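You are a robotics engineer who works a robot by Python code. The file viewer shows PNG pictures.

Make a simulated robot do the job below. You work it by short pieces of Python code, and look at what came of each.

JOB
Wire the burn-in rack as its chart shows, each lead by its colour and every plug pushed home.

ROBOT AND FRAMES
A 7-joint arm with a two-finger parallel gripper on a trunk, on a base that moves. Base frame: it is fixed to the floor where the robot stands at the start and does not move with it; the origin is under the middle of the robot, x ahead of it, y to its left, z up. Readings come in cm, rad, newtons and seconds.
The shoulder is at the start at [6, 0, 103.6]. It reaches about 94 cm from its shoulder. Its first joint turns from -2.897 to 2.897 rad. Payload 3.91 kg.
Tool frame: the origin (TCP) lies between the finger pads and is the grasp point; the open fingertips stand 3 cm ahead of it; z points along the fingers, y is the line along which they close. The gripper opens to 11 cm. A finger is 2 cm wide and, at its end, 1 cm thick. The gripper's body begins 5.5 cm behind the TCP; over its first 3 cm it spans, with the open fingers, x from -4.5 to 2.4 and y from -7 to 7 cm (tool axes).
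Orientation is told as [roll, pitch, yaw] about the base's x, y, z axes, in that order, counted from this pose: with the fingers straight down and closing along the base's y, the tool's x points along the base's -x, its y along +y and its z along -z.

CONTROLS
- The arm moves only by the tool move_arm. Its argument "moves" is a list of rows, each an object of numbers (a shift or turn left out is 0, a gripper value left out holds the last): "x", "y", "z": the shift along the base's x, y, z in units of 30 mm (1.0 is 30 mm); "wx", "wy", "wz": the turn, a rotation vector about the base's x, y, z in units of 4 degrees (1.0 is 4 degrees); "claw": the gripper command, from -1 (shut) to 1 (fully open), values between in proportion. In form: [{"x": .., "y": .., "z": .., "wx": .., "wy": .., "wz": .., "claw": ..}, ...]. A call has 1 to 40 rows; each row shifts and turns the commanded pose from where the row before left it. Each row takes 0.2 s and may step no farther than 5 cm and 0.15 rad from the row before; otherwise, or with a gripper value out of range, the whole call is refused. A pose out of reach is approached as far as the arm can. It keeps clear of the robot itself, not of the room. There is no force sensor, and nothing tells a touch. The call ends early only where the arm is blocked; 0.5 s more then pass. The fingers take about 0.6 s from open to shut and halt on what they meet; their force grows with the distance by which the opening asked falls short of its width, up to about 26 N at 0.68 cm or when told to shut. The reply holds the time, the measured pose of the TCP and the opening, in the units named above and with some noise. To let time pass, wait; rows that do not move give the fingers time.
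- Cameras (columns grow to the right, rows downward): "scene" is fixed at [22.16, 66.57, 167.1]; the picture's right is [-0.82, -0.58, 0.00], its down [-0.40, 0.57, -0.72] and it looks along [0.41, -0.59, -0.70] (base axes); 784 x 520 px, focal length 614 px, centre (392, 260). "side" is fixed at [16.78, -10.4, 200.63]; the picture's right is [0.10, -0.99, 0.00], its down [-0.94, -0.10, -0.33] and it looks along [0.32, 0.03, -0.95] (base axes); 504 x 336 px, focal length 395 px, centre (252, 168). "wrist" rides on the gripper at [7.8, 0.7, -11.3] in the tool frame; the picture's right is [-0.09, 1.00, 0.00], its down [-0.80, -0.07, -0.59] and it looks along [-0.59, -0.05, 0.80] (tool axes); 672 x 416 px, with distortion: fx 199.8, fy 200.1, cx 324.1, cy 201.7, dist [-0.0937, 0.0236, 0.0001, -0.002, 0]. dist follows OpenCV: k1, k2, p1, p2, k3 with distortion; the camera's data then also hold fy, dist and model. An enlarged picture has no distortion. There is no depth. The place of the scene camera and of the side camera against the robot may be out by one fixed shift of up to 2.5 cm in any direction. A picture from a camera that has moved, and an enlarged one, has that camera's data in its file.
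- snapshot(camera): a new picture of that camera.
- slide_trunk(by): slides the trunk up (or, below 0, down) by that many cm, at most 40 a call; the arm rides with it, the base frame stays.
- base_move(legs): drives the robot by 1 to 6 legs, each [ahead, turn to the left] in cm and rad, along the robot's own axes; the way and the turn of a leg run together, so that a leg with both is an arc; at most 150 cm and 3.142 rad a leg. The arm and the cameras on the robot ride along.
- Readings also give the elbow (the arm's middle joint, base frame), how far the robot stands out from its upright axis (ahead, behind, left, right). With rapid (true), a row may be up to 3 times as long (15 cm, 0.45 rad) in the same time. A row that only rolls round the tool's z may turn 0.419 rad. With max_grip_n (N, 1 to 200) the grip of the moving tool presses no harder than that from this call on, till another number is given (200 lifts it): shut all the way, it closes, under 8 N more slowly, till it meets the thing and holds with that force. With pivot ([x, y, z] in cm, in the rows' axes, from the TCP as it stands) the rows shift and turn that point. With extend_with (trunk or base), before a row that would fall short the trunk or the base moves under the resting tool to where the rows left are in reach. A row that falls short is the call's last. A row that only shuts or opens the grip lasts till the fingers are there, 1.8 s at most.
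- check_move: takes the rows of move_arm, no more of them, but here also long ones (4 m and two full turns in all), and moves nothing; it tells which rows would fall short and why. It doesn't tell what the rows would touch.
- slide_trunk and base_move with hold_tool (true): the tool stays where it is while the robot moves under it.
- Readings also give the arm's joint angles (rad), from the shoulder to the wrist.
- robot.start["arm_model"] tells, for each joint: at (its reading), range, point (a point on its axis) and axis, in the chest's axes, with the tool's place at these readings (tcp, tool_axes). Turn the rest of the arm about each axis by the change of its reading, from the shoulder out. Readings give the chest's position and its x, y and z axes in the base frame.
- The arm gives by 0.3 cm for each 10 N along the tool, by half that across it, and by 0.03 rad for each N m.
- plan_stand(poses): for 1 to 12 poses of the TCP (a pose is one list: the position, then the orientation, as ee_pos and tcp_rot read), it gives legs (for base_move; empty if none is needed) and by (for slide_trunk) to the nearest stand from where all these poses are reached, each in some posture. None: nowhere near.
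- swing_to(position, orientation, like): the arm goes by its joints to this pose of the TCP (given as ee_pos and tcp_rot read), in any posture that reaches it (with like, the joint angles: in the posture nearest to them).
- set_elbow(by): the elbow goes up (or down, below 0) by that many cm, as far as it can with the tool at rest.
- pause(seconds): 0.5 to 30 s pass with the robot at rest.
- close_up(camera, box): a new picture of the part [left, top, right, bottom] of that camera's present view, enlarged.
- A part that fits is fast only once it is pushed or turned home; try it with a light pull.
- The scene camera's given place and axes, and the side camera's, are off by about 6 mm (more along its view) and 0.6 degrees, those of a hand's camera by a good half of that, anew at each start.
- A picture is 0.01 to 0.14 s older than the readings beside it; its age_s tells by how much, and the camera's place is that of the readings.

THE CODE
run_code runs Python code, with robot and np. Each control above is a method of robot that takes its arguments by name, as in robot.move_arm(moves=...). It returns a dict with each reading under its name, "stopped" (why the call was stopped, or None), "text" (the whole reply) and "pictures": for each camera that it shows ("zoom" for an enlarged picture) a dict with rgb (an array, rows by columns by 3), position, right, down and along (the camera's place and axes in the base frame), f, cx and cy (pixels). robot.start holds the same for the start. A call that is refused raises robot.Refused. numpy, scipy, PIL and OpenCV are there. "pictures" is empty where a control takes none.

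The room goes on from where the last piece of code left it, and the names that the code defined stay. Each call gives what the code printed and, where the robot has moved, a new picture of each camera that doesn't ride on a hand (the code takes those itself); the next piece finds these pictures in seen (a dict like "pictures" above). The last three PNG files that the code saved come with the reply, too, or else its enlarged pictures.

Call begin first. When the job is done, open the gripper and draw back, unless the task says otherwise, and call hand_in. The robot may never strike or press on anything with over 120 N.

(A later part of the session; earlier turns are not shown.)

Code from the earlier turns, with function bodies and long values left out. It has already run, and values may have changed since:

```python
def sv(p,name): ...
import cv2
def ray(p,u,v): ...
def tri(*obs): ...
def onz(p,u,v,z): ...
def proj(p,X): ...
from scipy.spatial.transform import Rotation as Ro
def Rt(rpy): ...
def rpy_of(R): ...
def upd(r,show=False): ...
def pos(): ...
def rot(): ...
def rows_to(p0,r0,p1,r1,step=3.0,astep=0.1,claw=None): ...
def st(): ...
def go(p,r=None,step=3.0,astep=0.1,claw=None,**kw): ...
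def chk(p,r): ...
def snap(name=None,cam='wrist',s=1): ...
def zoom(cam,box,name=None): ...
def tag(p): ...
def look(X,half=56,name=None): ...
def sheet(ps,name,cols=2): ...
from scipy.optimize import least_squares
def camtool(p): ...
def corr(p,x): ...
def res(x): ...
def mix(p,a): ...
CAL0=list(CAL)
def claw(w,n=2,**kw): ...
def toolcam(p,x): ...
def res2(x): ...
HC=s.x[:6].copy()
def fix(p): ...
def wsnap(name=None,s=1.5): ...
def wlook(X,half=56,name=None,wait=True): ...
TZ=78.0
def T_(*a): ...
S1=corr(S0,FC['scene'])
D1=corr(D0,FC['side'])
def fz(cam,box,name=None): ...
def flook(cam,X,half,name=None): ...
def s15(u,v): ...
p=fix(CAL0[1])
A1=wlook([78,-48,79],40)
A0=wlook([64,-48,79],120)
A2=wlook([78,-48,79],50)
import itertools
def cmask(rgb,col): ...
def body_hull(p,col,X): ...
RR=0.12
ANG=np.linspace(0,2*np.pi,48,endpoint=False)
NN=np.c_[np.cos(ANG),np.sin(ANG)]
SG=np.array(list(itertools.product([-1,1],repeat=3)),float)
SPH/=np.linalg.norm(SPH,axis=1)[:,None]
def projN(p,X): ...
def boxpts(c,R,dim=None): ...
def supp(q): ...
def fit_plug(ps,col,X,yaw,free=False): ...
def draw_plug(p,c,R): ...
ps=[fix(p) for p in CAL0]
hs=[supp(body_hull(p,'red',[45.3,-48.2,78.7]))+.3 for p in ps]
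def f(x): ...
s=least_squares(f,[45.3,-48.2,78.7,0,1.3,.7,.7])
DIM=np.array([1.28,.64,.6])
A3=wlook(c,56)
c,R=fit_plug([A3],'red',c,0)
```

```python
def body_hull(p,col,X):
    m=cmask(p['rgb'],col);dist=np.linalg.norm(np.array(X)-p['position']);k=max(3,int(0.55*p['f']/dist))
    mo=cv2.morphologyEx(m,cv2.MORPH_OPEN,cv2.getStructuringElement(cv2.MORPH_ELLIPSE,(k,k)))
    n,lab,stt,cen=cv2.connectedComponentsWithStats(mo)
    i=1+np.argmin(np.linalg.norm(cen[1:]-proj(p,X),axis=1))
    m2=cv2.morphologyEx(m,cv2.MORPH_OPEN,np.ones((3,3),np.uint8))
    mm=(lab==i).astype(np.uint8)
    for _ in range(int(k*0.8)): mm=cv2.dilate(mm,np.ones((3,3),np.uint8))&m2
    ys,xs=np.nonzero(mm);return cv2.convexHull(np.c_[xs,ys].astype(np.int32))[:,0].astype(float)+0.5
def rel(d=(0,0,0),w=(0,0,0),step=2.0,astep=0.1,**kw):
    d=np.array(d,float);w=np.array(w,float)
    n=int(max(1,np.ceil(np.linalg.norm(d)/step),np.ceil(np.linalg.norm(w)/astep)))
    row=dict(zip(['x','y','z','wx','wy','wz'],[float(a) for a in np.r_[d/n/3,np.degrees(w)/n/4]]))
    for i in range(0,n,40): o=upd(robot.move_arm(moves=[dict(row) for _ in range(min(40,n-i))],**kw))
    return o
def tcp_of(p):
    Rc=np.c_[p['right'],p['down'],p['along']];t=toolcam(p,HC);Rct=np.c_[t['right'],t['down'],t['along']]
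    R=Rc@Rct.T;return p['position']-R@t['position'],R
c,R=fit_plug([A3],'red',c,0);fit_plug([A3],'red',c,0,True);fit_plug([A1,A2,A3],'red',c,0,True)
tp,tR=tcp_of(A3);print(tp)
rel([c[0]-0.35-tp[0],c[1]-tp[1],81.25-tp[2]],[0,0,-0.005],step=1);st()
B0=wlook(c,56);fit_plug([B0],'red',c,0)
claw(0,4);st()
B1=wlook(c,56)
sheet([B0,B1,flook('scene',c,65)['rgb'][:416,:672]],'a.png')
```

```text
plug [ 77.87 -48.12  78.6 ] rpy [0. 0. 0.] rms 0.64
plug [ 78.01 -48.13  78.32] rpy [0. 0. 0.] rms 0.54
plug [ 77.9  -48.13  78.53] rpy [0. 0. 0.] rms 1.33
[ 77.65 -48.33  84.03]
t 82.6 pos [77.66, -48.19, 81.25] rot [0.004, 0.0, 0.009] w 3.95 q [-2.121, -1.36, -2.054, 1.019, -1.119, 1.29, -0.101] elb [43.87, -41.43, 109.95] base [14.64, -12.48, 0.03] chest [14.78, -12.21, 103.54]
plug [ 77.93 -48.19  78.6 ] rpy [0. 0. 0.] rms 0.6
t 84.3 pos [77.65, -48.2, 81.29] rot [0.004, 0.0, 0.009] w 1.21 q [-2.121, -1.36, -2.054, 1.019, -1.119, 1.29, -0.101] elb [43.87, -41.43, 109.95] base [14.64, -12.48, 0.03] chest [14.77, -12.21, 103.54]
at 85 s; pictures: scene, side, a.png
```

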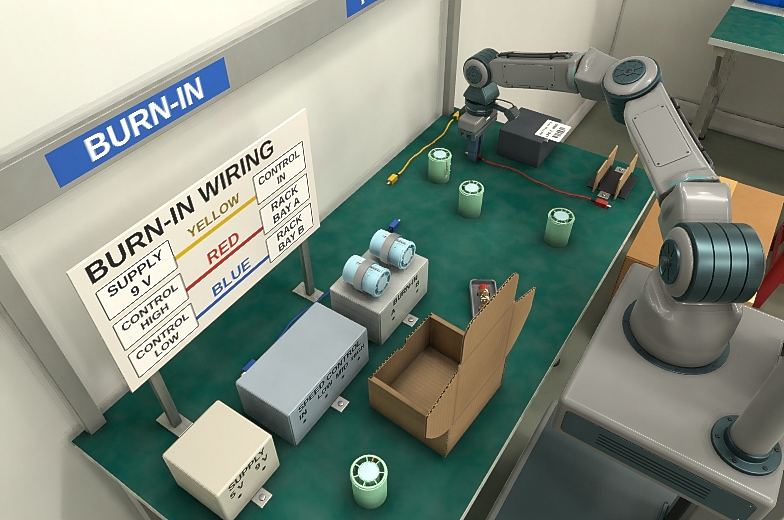

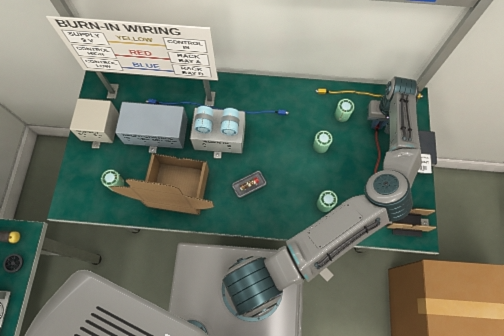

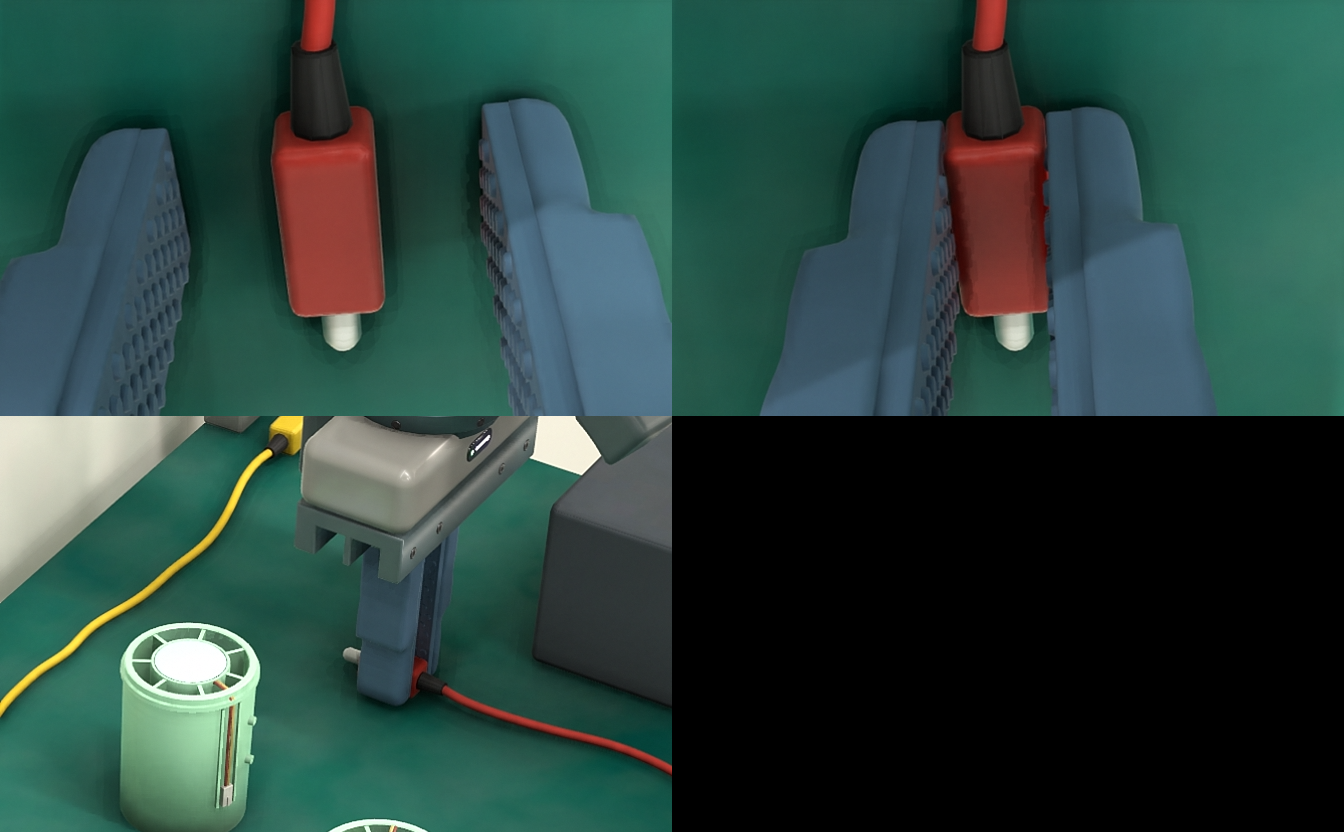

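```python
rel([0,0,3],step=1)
go([72,-46,100],[0,0,0],step=1.5);st()
a=flook('scene',[62,-46,92],130)
go([62,-44,123],[0,0,0],step=1.5);st()
upd(robot.pause(seconds=1))
b=flook('scene',[62,-44,100],150)
w=wsnap('b.png')
sheet([a,b],'a.png')
```

```text
t 88.7 pos [71.85, -45.83, 99.93] rot [0.002, -0.004, 0.0] w 1.21 q [-1.939, -1.038, -1.89, 1.255, -0.963, 1.47, -0.04] elb [37.04, -41.18, 121.8] base [14.64, -12.48, 0.03] chest [14.78, -12.21, 103.54]
t 92.5 pos [62.02, -44.04, 123.1] rot [-0.003, 0.001, 0.0] w 1.21 q [-1.761, -0.723, -1.677, 1.124, -0.754, 1.836, -0.164] elb [29.78, -36.05, 131.45] base [14.64, -12.48, 0.03] chest [14.75, -12.2, 103.54]
at 94 s; pictures: scene, side, b.png, a.png
```

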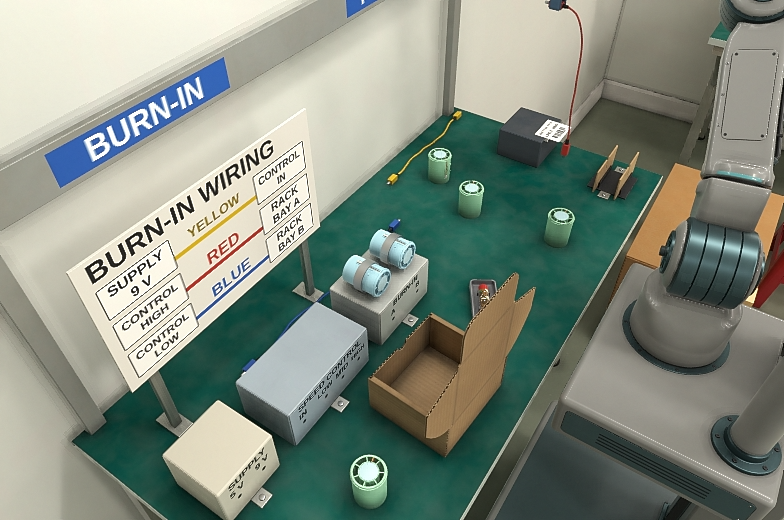

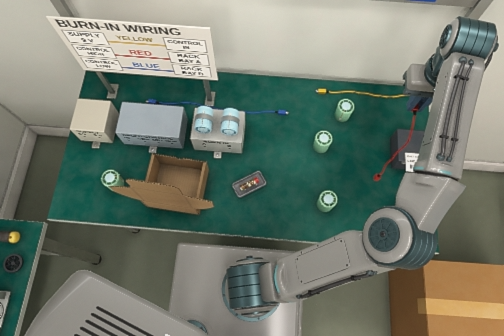

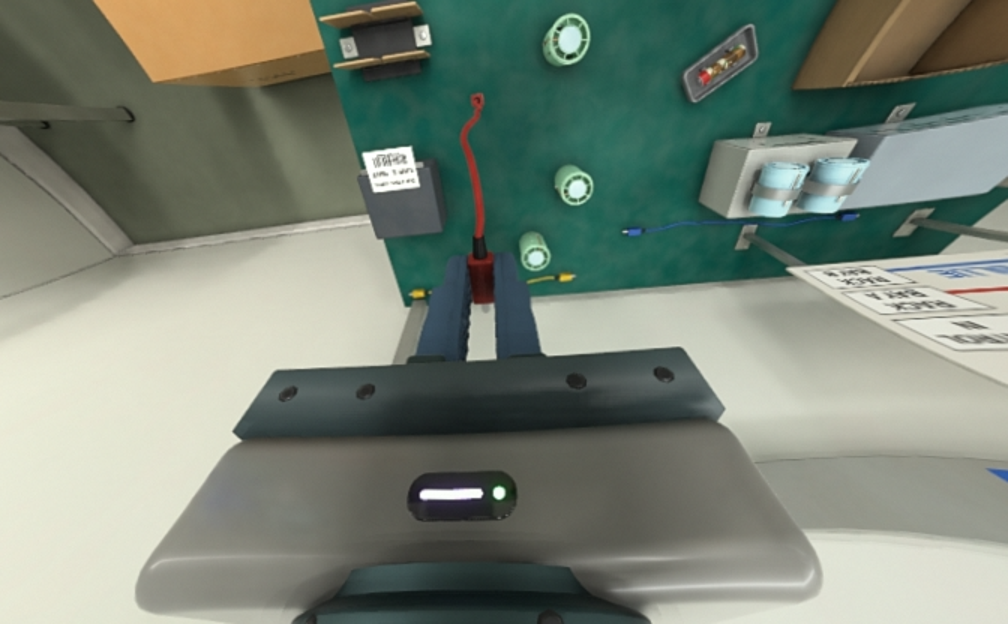

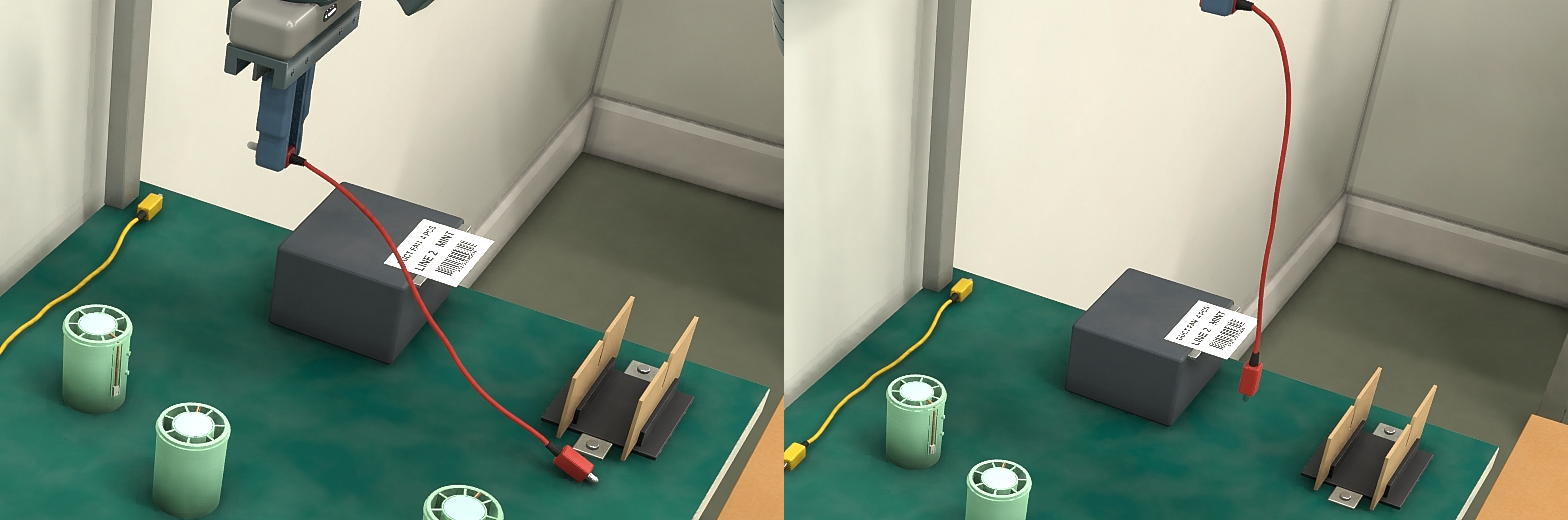

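```python
def path(ps,step=1.5,astep=0.08,**kw):
    rows=[];p0=pos();r0=rot()
    for q in ps:
        p1=np.array(q[:3],float);r1=r0 if len(q)==3 else (np.array([0,0,q[3]]) if len(q)==4 else np.array(q[3:]))
        rows+=rows_to(p0,r0,p1,r1,step,astep);p0,r0=p1,r1
    for i in range(0,len(rows),40):
        o=upd(robot.move_arm(moves=rows[i:i+40],**kw))
        if o.get('stopped'): print(o['text']);break
    st()
print(tri((S1,566,150),(D1,378,176)))
path([[58,-32,123],[52,-20.5,123]],step=1.2)
upd(robot.pause(seconds=2))
path([[52,-20.5,113]],step=1)
upd(robot.pause(seconds=1))
a=flook('scene',[48,-20,88],110)
path([[56,-20.5,108.5],[60,-20.5,104]],step=1)
b=flook('scene',[48,-20,88],110)
w=wsnap('b.png')
sheet([a,b],'a.png')
```

```text
(array([ 55.05, -44.79,  91.16]), [0.35, 0.35])
t 99.3 pos [51.92, -20.33, 122.83] rot [-0.003, 0.003, 0.0] w 1.21 q [-1.182, -0.489, -0.977, 1.801, -0.403, 1.63, 0.267] elb [17.95, -28.15, 138.05] base [14.64, -12.48, 0.03] chest [14.76, -12.21, 103.49]
t 103.9 pos [51.86, -20.58, 113.18] rot [-0.003, 0.003, 0.0] w 1.21 q [-1.197, -0.515, -1.082, 2.053, -0.461, 1.374, 0.3] elb [18.07, -29.48, 137.36] base [14.64, -12.48, 0.03] chest [14.66, -12.16, 103.49]
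t 108.2 pos [60.28, -20.46, 103.99] rot [-0.003, 0.003, 0.0] w 1.21 q [-1.768, -0.494, -1.703, 2.012, -0.55, 1.127, 0.332] elb [28.6, -29.42, 136.63] base [14.64, -12.48, 0.03] chest [14.89, -12.21, 103.53]
at 109 s; pictures: scene, side, b.png, a.png
```

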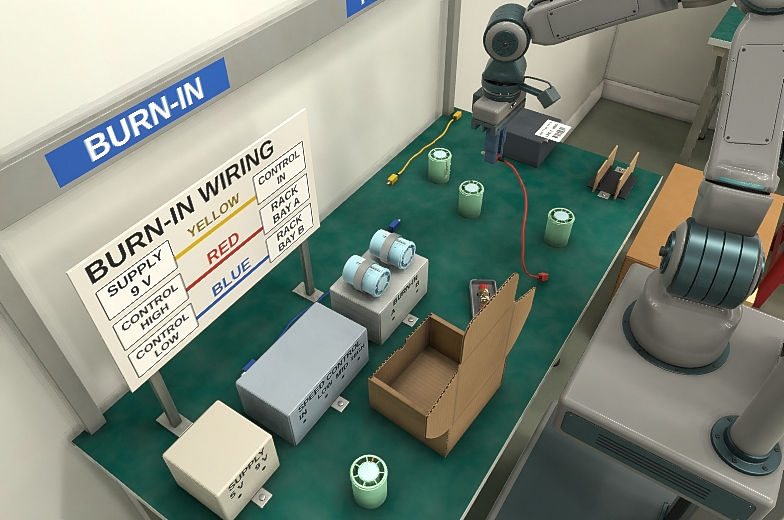

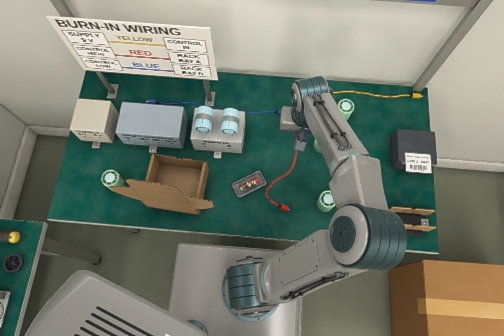

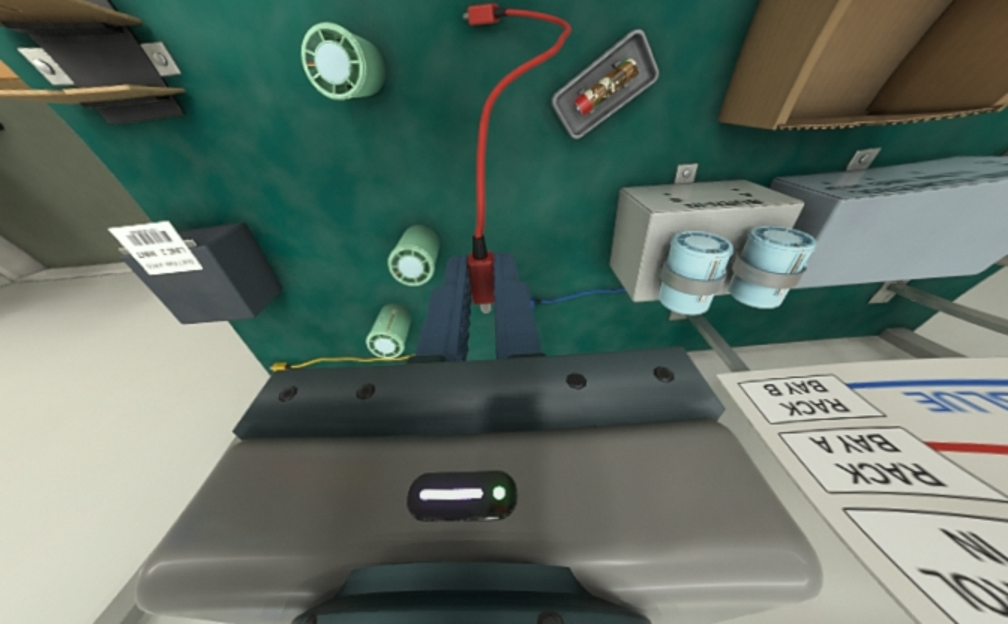

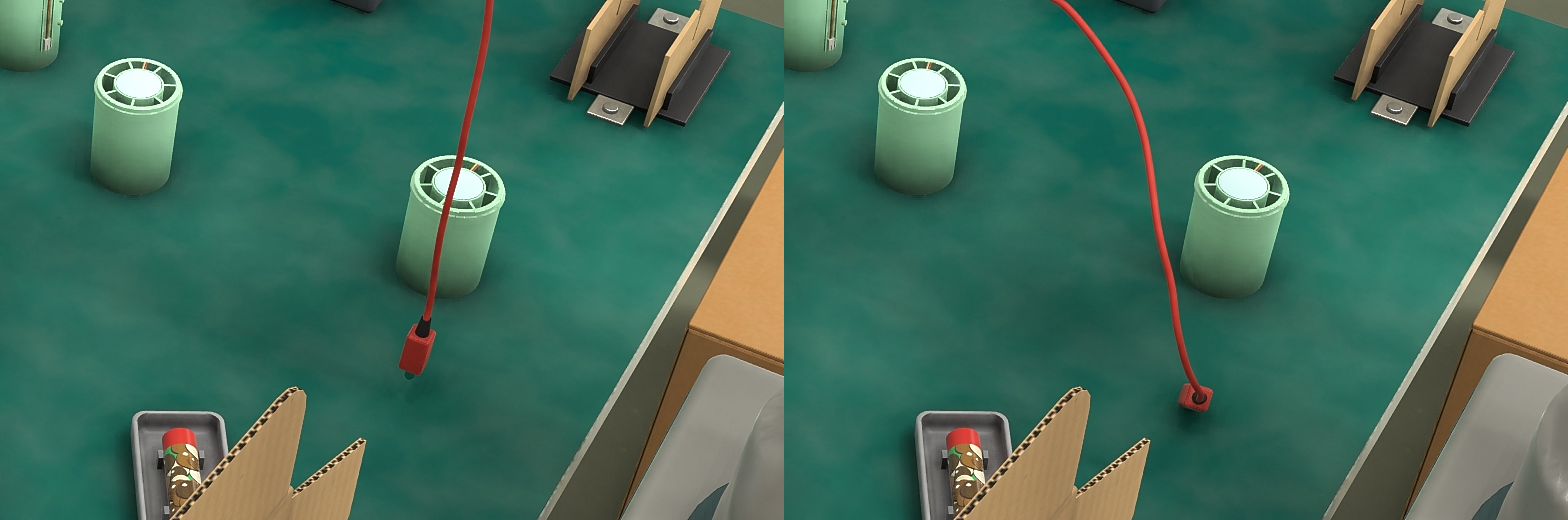

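```python
path([[67,-21,103],[72,-21,97]],step=1)
upd(robot.pause(seconds=0.5))
a=flook('scene',[52,-20,84],110)
path([[75,-21,89],[75,-21,84]],step=1)
upd(robot.pause(seconds=0.5))
b=flook('scene',[58,-20,80],110)
w=wsnap('b.png')
sheet([a,b],'a.png')
```

```text
t 112.3 pos [71.91, -21.18, 97.15] rot [-0.003, 0.003, 0.0] w 1.21 q [-2.203, -0.789, -2.026, 1.702, -0.771, 1.162, 0.422] elb [40.54, -32.26, 129.39] base [14.64, -12.48, 0.03] chest [14.89, -12.22, 103.53]
t 116.0 pos [74.94, -20.84, 83.64] rot [-0.003, 0.003, 0.0] w 1.21 q [-2.344, -1.025, -2.196, 1.658, -0.972, 1.002, 0.524] elb [47.55, -33.44, 121.61] base [14.64, -12.48, 0.03] chest [14.9, -12.22, 103.55]
at 117 s; pictures: scene, side, b.png, a.png
```

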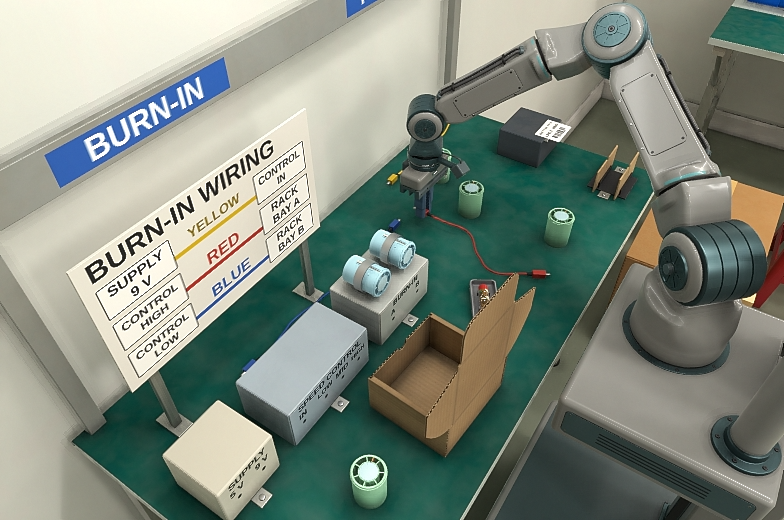

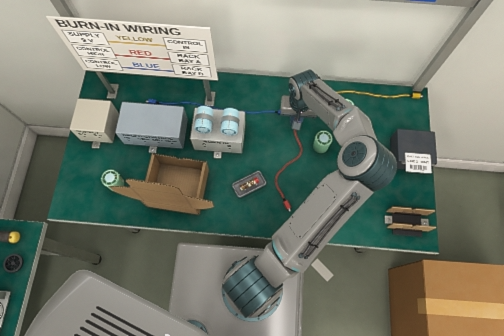

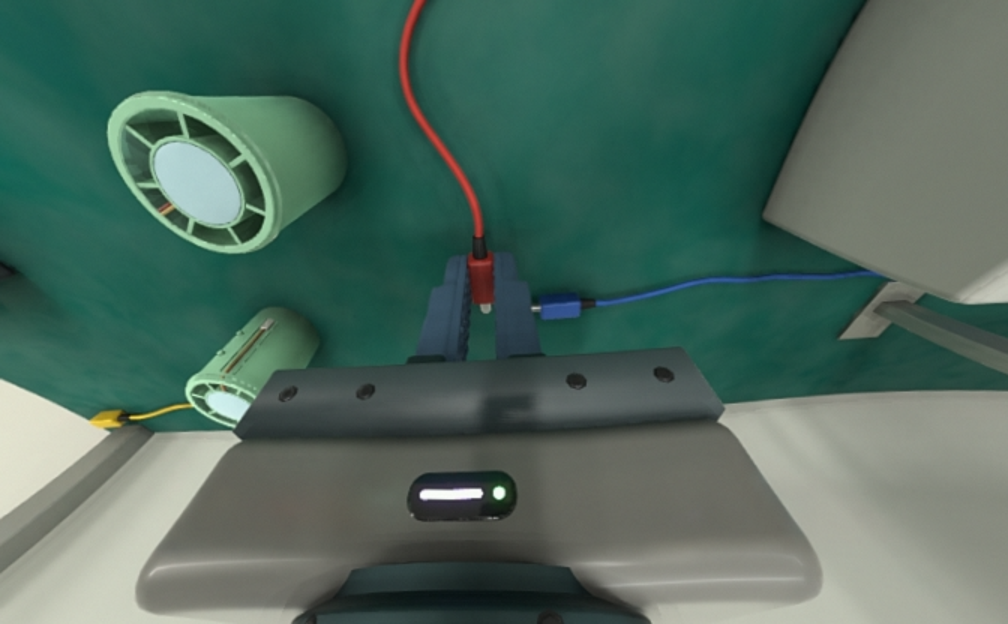

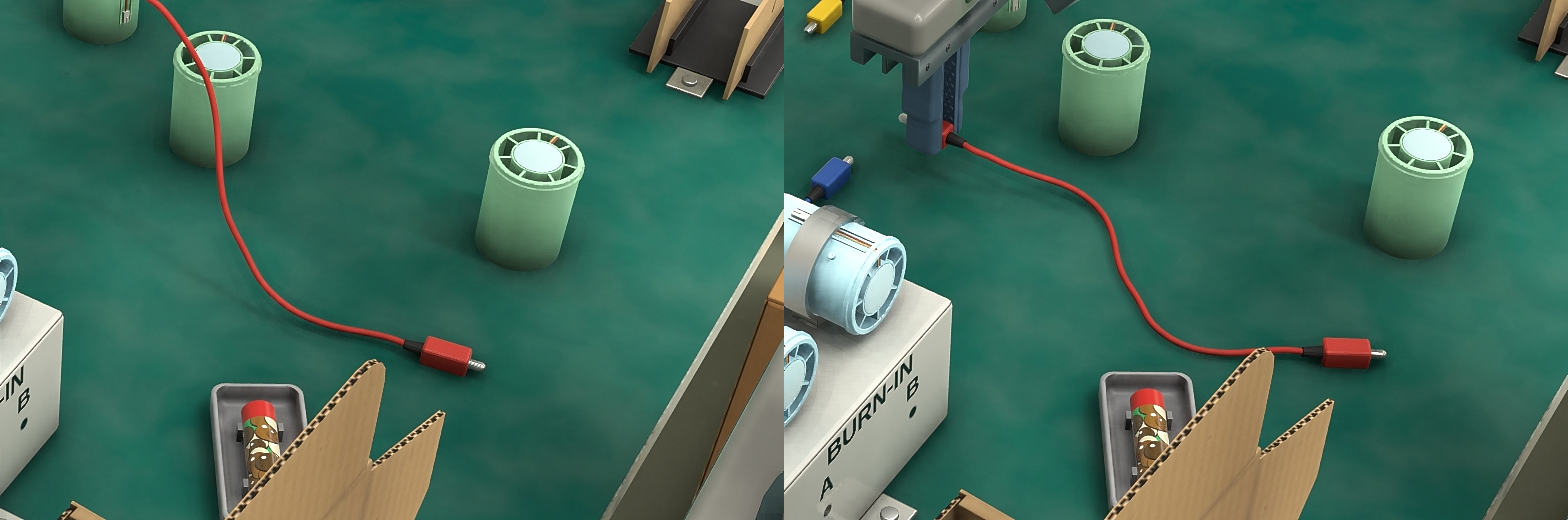

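```python
rel([0,0,81.35-pos()[2]],step=1);st()
claw(3.5,3)
rel([0,0,6],step=1.5)
a=wlook([75,-21,79],70)
path([[66,-30,104],[60,-43,108]],step=3)
claw(11,2)
b=wlook([60,-43,78],150,'b.png')
sheet([a,b],'a.png')
PK=b
```

```text
t 118.0 pos [74.89, -20.72, 81.44] rot [-0.003, 0.003, 0.0] w 1.21 q [-2.356, -1.058, -2.222, 1.658, -1.005, 0.97, 0.543] elb [47.65, -33.07, 120.19] base [14.64, -12.48, 0.03] chest [14.9, -12.22, 103.55]
t 123.5 pos [60.1, -43.05, 108.0] rot [-0.001, 0.003, 0.0] w 3.5 q [-1.593, -0.693, -1.812, 1.618, -0.686, 1.384, -0.108] elb [25.69, -36.97, 132.15] base [14.64, -12.48, 0.03] chest [14.92, -12.22, 103.51]
at 125 s; pictures: scene, side, b.png, a.png
```

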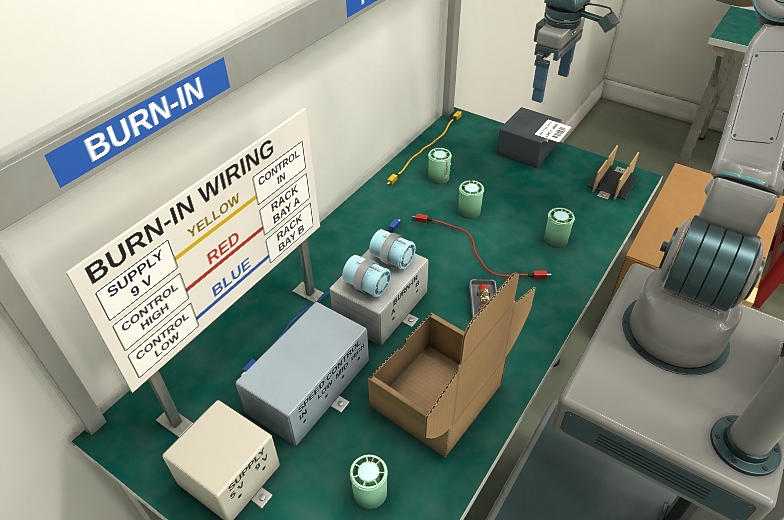

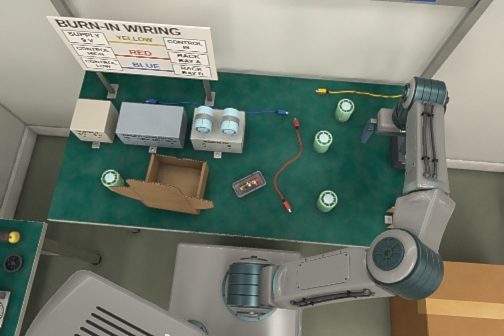

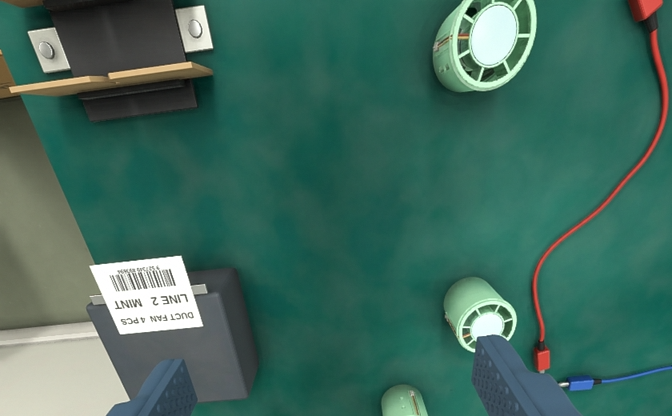

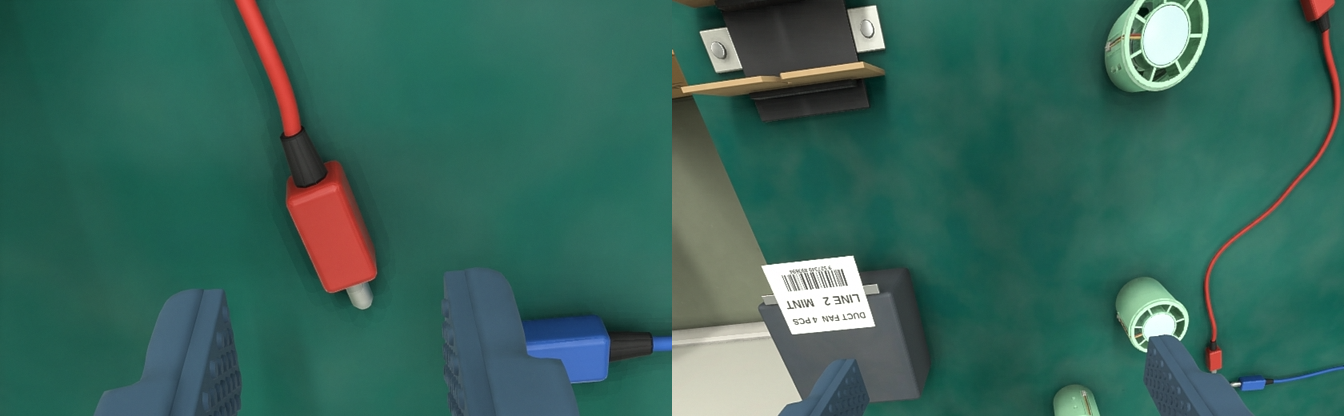

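```python
for k,uv,z in [('dark1',(236,268),78),('dark2',(259,365),78),('holder',(198,107),78),('board',(212,72),79),('fan3',(494,35),84.9),('fan2',(487,326),84.9),('darktop',(219,292),84)]: print(k,onz(PK,*uv,z))
print(tri((PK,219,292),(A0,231,222)),tri((PK,182,257),(A0,164,142)))
path([[56,-15,116],[52,14,116]],step=3)
C1=wlook([50,14,84],130)
C2=wlook([41,14,100],200)
sheet([C1,C2],'a.png')
for p,r in [([51,6.5,85.5],[0,0,3.1]),([51,6.5,85.5],[0,0,-3.1]),([42,15,104.5],[0,0,1.52]),([42,15,104.5],[0,0,-1.62])]:
    print(p,r);chk(p,r)
```

```text
dark1 [ 63.21 -52.92  78.  ]
dark2 [ 74.15 -52.76  78.  ]
holder [ 50.47 -53.1   78.  ]
board [ 48.54 -51.19  79.  ]
fan3 [ 48.8 -32.1  84.9]
fan2 [ 68.15 -29.91  84.9 ]
darktop [ 63.47 -53.26  84.  ]
(array([ 63.24, -52.99,  84.72]), [0.03, 0.03]) (array([ 59.92, -54.93,  85.73]), [0.02, 0.02])
t 129.4 pos [52.15, 13.96, 115.8] rot [-0.005, 0.003, 0.0] w 11.0 q [-1.473, 0.087, -0.862, 1.759, 0.065, 1.332, 0.623] elb [23.99, -6.4, 141.31] base [14.64, -12.48, 0.03] chest [14.89, -12.23, 103.53]
[51, 6.5, 85.5] [0, 0, 3.1]
every row is in reach
[51, 6.5, 85.5] [0, 0, -3.1]
every row is in reach
[42, 15, 104.5] [0, 0, 1.52]
every row is in reach
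[42, 15, 104.5] [0, 0, -1.62]
every row is in reach
at 130 s; pictures: scene, side, a.png
```

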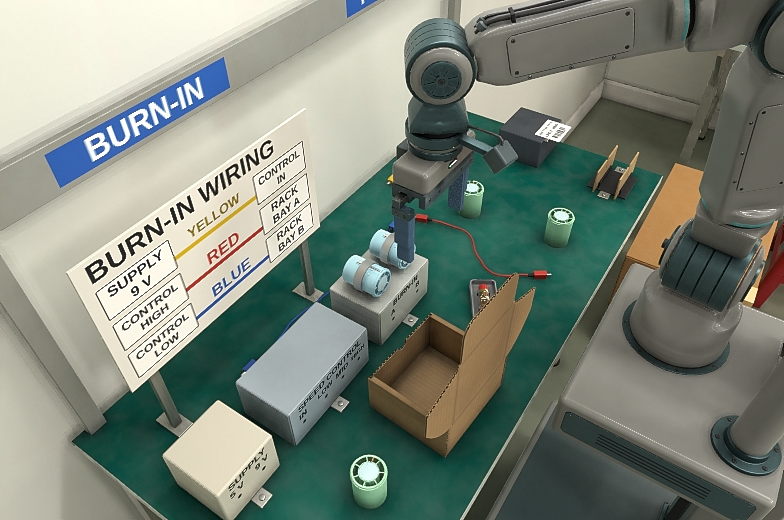

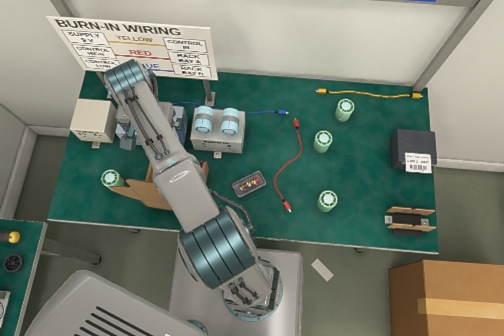

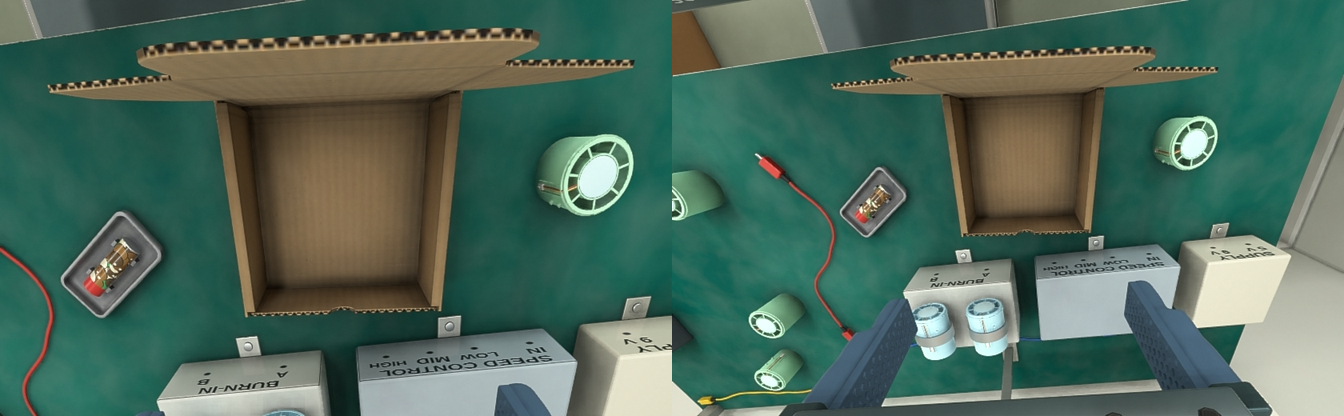

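```python
print(onz(C1,150,47,106.3),onz(C1,525,35,106.3))
for k,uv in {'FR':(246,316),'FL':(441,309),'BL':(462,91),'BR':(217,101)}.items(): print(k,onz(C1,*uv,85.8))
CART0={k:onz(C1,*uv,85.8) for k,uv in {'FR':(246,316),'FL':(441,309),'BL':(462,91),'BR':(217,101)}.items()}
claw(6,2)
path([[42,15,115,1.52]],step=3,astep=0.12)
C3=wlook([42,15,105],130)
sheet([C3,flook('scene',[42,15,105],100)['rgb'][:416,:672]],'a.png')
```

```text
[ 41.39   8.94 106.3 ] [ 42.13  21.07 106.3 ]
FR [56.31  5.77 85.8 ]
FL [57.1  22.75 85.8 ]
BL [42.51 23.45 85.8 ]
BR [41.63  6.68 85.8 ]
t 134.1 pos [41.64, 14.74, 115.08] rot [-0.001, 0.0, 1.523] w 5.97 q [-1.717, -0.162, -0.738, 1.972, -0.115, 1.292, -0.478] elb [23.82, -14.88, 141.56] base [14.64, -12.48, 0.03] chest [14.89, -12.2, 103.54]
at 135 s; pictures: scene, side, a.png
```

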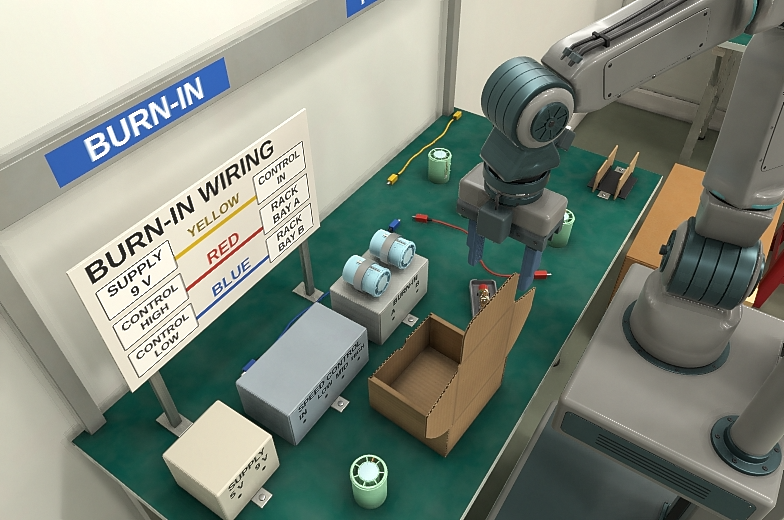

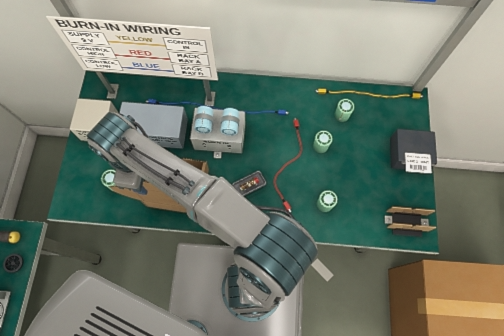

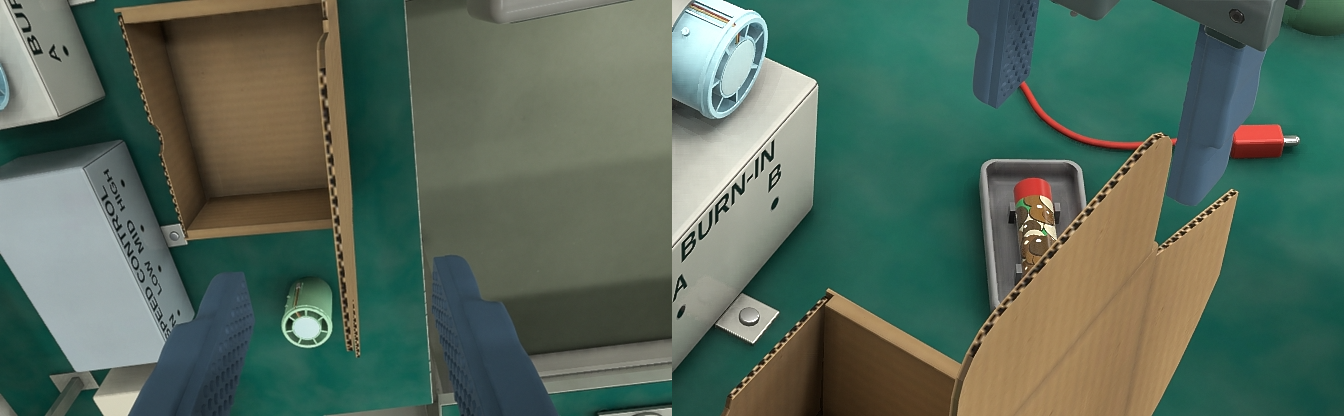

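```python
print(onz(C3,324,70,106.3),onz(C3,347,345,106.3))
go([41.8,15,104.3],[0,0,1.513],step=1.5);st()
claw(1.5,2);claw(0,4);st()
GRC=(pos(),rot())
rel([0,0,2.5],step=0.5);st()
C4=wlook([48,15,85],150)
sheet([C4,flook('scene',[48,15,92],150)['rgb'][60:476,:672]],'a.png')
```

```text
[ 41.47   9.   106.3 ] [ 42.31  21.22 106.3 ]
t 136.7 pos [42.14, 14.99, 104.17] rot [0.001, 0.001, 1.509] w 5.97 q [-1.656, -0.01, -0.773, 2.183, -0.01, 0.967, -0.593] elb [23.06, -9.75, 141.5] base [14.64, -12.48, 0.03] chest [14.89, -12.22, 103.54]
t 138.8 pos [42.04, 15.11, 104.26] rot [0.001, 0.001, 1.509] w 0.25 q [-1.655, -0.007, -0.773, 2.182, -0.007, 0.967, -0.599] elb [23.01, -9.42, 141.49] base [14.64, -12.48, 0.03] chest [14.89, -12.2, 103.54]
t 140.2 pos [41.98, 15.13, 106.72] rot [0.003, 0.001, 1.509] w 0.25 q [-1.655, -0.051, -0.75, 2.135, -0.04, 1.047, -0.559] elb [23.1, -10.8, 141.73] base [14.64, -12.48, 0.03] chest [14.9, -12.21, 103.54]
at 141 s; pictures: scene, side, a.png
```

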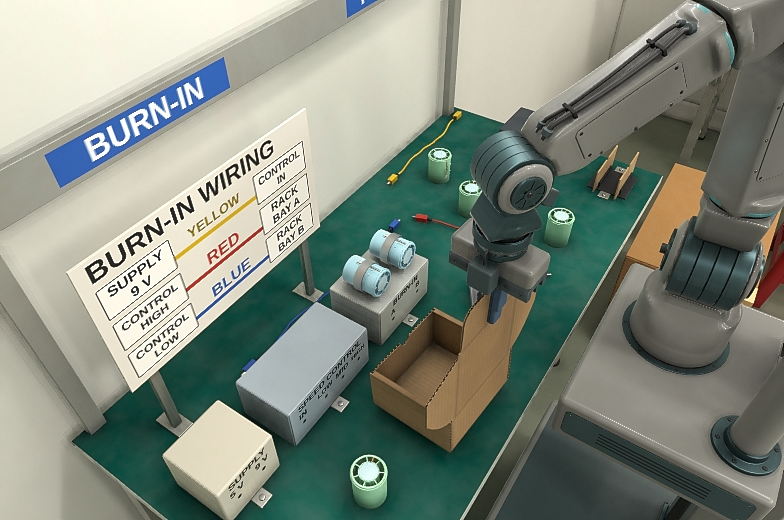

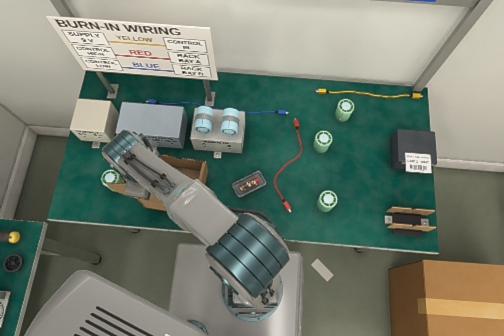

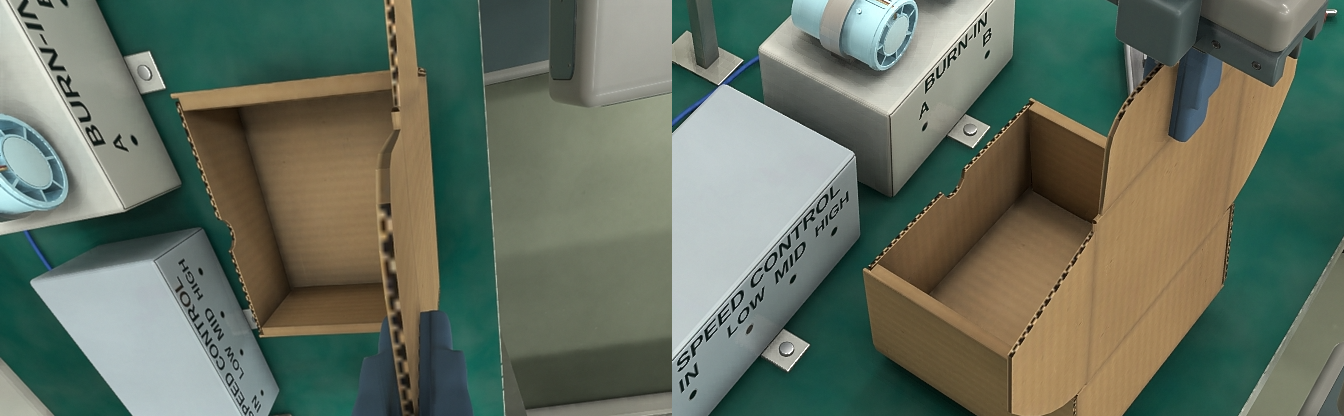

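```python
Sz=flook('scene',[48,15,92],150)
print('FL',tri((C4,262,336),(Sz,192,329)),'FR',tri((C4,172,96),(Sz,360,159)))
path([[42,15,117],[48,-5,117,1.55],[52.6,-25,117,1.58],[52.6,-42.8,117,1.58]],step=2)
C5=wlook([58,-43,85],170)
sheet([C5,flook('scene',[58,-43,88],100)['rgb'][60:476,:672]],'a.png')
```

```text
FL (array([56.72, 22.69, 87.29]), [0.03, 0.03]) FR (array([55.77,  5.8 , 87.26]), [0.06, 0.06])
t 148.6 pos [52.59, -42.88, 117.15] rot [-0.004, 0.0, 1.58] w 0.25 q [-1.347, -0.895, -1.269, 1.618, -0.864, 1.77, -1.548] elb [18.68, -41.19, 128.21] base [14.64, -12.48, 0.03] chest [14.89, -12.22, 103.51]
at 149 s; pictures: scene, side, a.png
```

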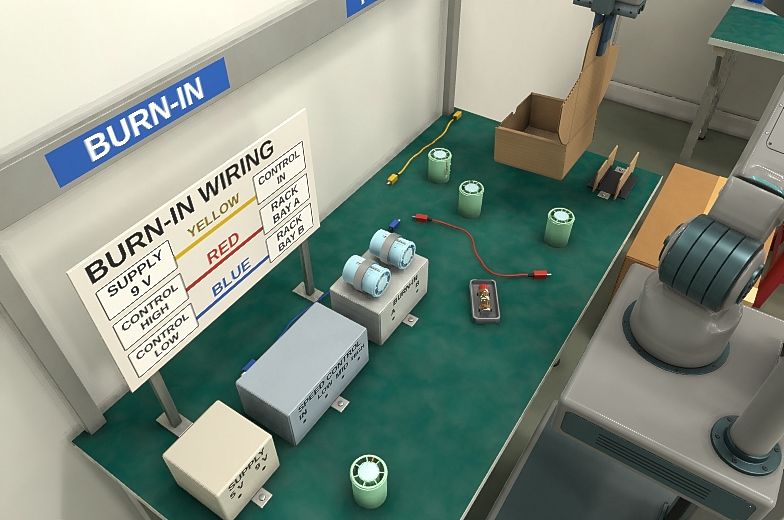

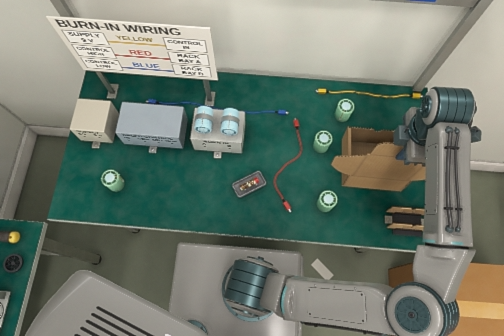

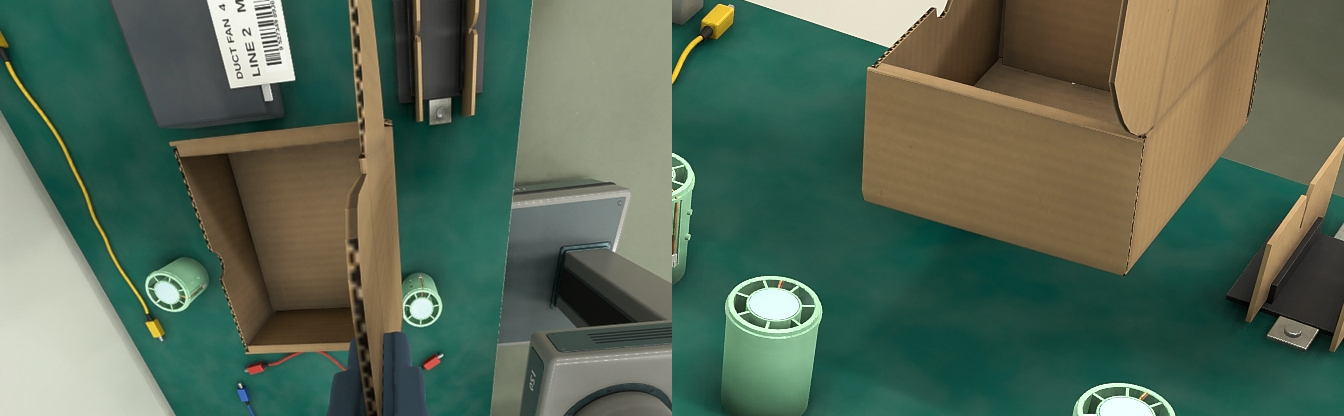

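```python
rel([0,0,-4],[0,-0.04,0],step=1);st()
C6=wlook([58,-43,85],170);Sz=flook('scene',[58,-43,88],100);Dz=flook('side',[58,-43,88],70)
sheet([C6,Sz['rgb'][60:476,:672]],'a.png');sv(Dz,'b.png')
```

```text
t 150.2 pos [52.66, -42.85, 113.04] rot [-0.043, -0.003, 1.581] w 0.25 q [-1.309, -0.944, -1.285, 1.735, -0.902, 1.658, -1.515] elb [17.06, -42.23, 126.88] base [14.64, -12.48, 0.03] chest [14.92, -12.23, 103.51]
at 151 s; pictures: scene, side, a.png, b.png
```

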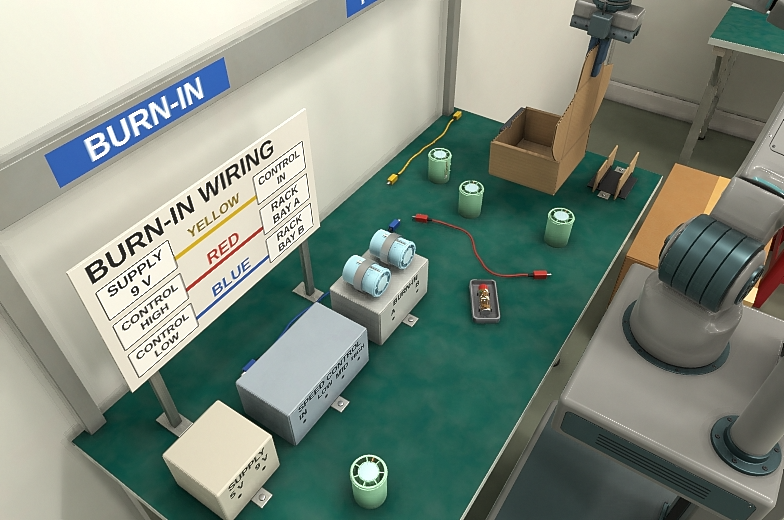

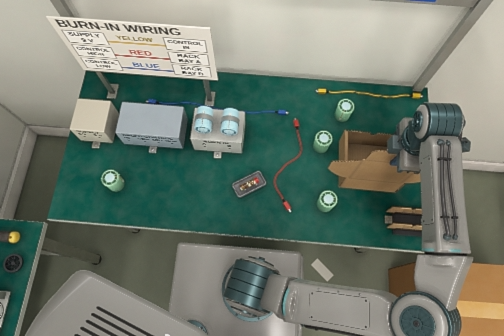

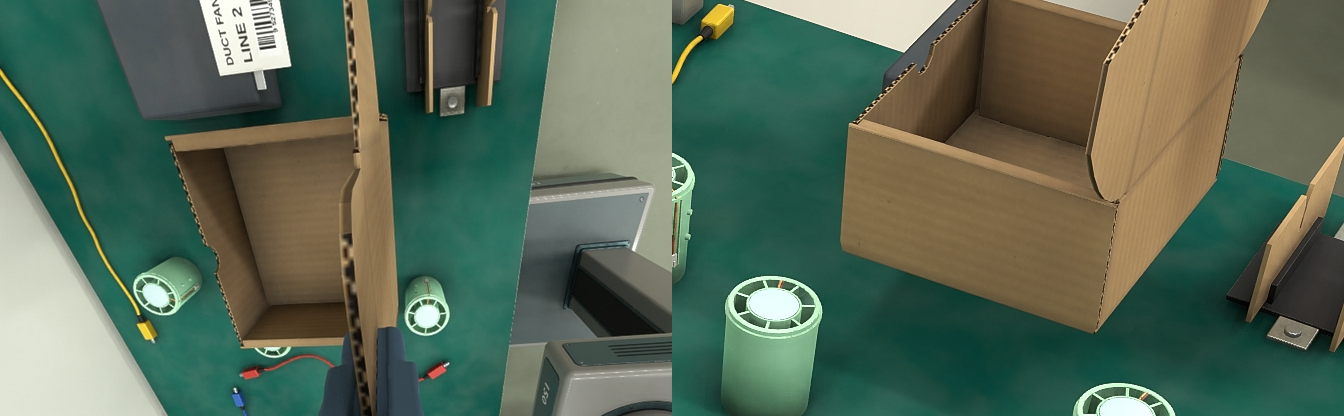

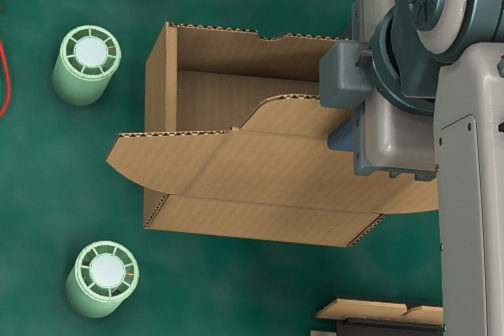

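```python
print('FLtop',tri((C6,241,347),(Sz,177,183),(Dz,166,21)))
print('BLbot',tri((Sz,424,393),(Dz,145,229)))
print('BRbot',tri((Sz,546,238),(Dz,348,247)))
print('BRtop',tri((Sz,570,116),(C6,387,116)))
print('FRtop',onz(C6,165,138,94.5))
```

```text
FLtop (array([ 67.42, -34.25,  94.26]), [0.1, 0.06, 0.14])
BLbot (array([ 52.14, -34.62,  86.74]), [0.03, 0.03])
BRbot (array([ 52.27, -51.15,  87.06]), [0.07, 0.07])
BRtop (array([ 52.29, -51.05,  94.89]), [0.2, 0.2])
FRtop [ 67.4  -51.03  94.5 ]
at 151 s; pictures: none, as the robot has not moved
```

```python
rel([0.1,-0.2,-7],step=0.8);st()
rel([0,0,104.3-pos()[2]],[0,0.01,0],step=0.4);st()
PARK=(pos(),rot())
claw(1.2,2);claw(5,3)
rel([0,0,10],step=1.5);st()
C7=wlook([58,-43,85],170);Sz=flook('scene',[58,-43,88],100)
sheet([C7,Sz['rgb'][60:476,:672]],'a.png')
```

```text
t 153.0 pos [52.65, -43.09, 106.05] rot [-0.043, -0.004, 1.581] w 0.25 q [-1.304, -1.018, -1.37, 1.864, -0.988, 1.539, -1.468] elb [16.91, -44.2, 123.96] base [14.64, -12.48, 0.03] chest [14.73, -12.16, 103.35]
t 154.2 pos [52.77, -43.09, 104.41] rot [-0.043, -0.001, 1.58] w 0.25 q [-1.302, -1.03, -1.395, 1.895, -1.011, 1.508, -1.456] elb [16.66, -44.29, 123.42] base [14.64, -12.48, 0.03] chest [14.72, -12.16, 103.35]
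t 157.9 pos [52.67, -42.93, 114.27] rot [-0.031, -0.004, 1.579] w 5.04 q [-1.321, -0.925, -1.286, 1.693, -0.885, 1.691, -1.531] elb [17.34, -41.97, 127.23] base [14.64, -12.48, 0.03] chest [14.8, -12.2, 103.47]
at 158 s; pictures: scene, side, a.png
```

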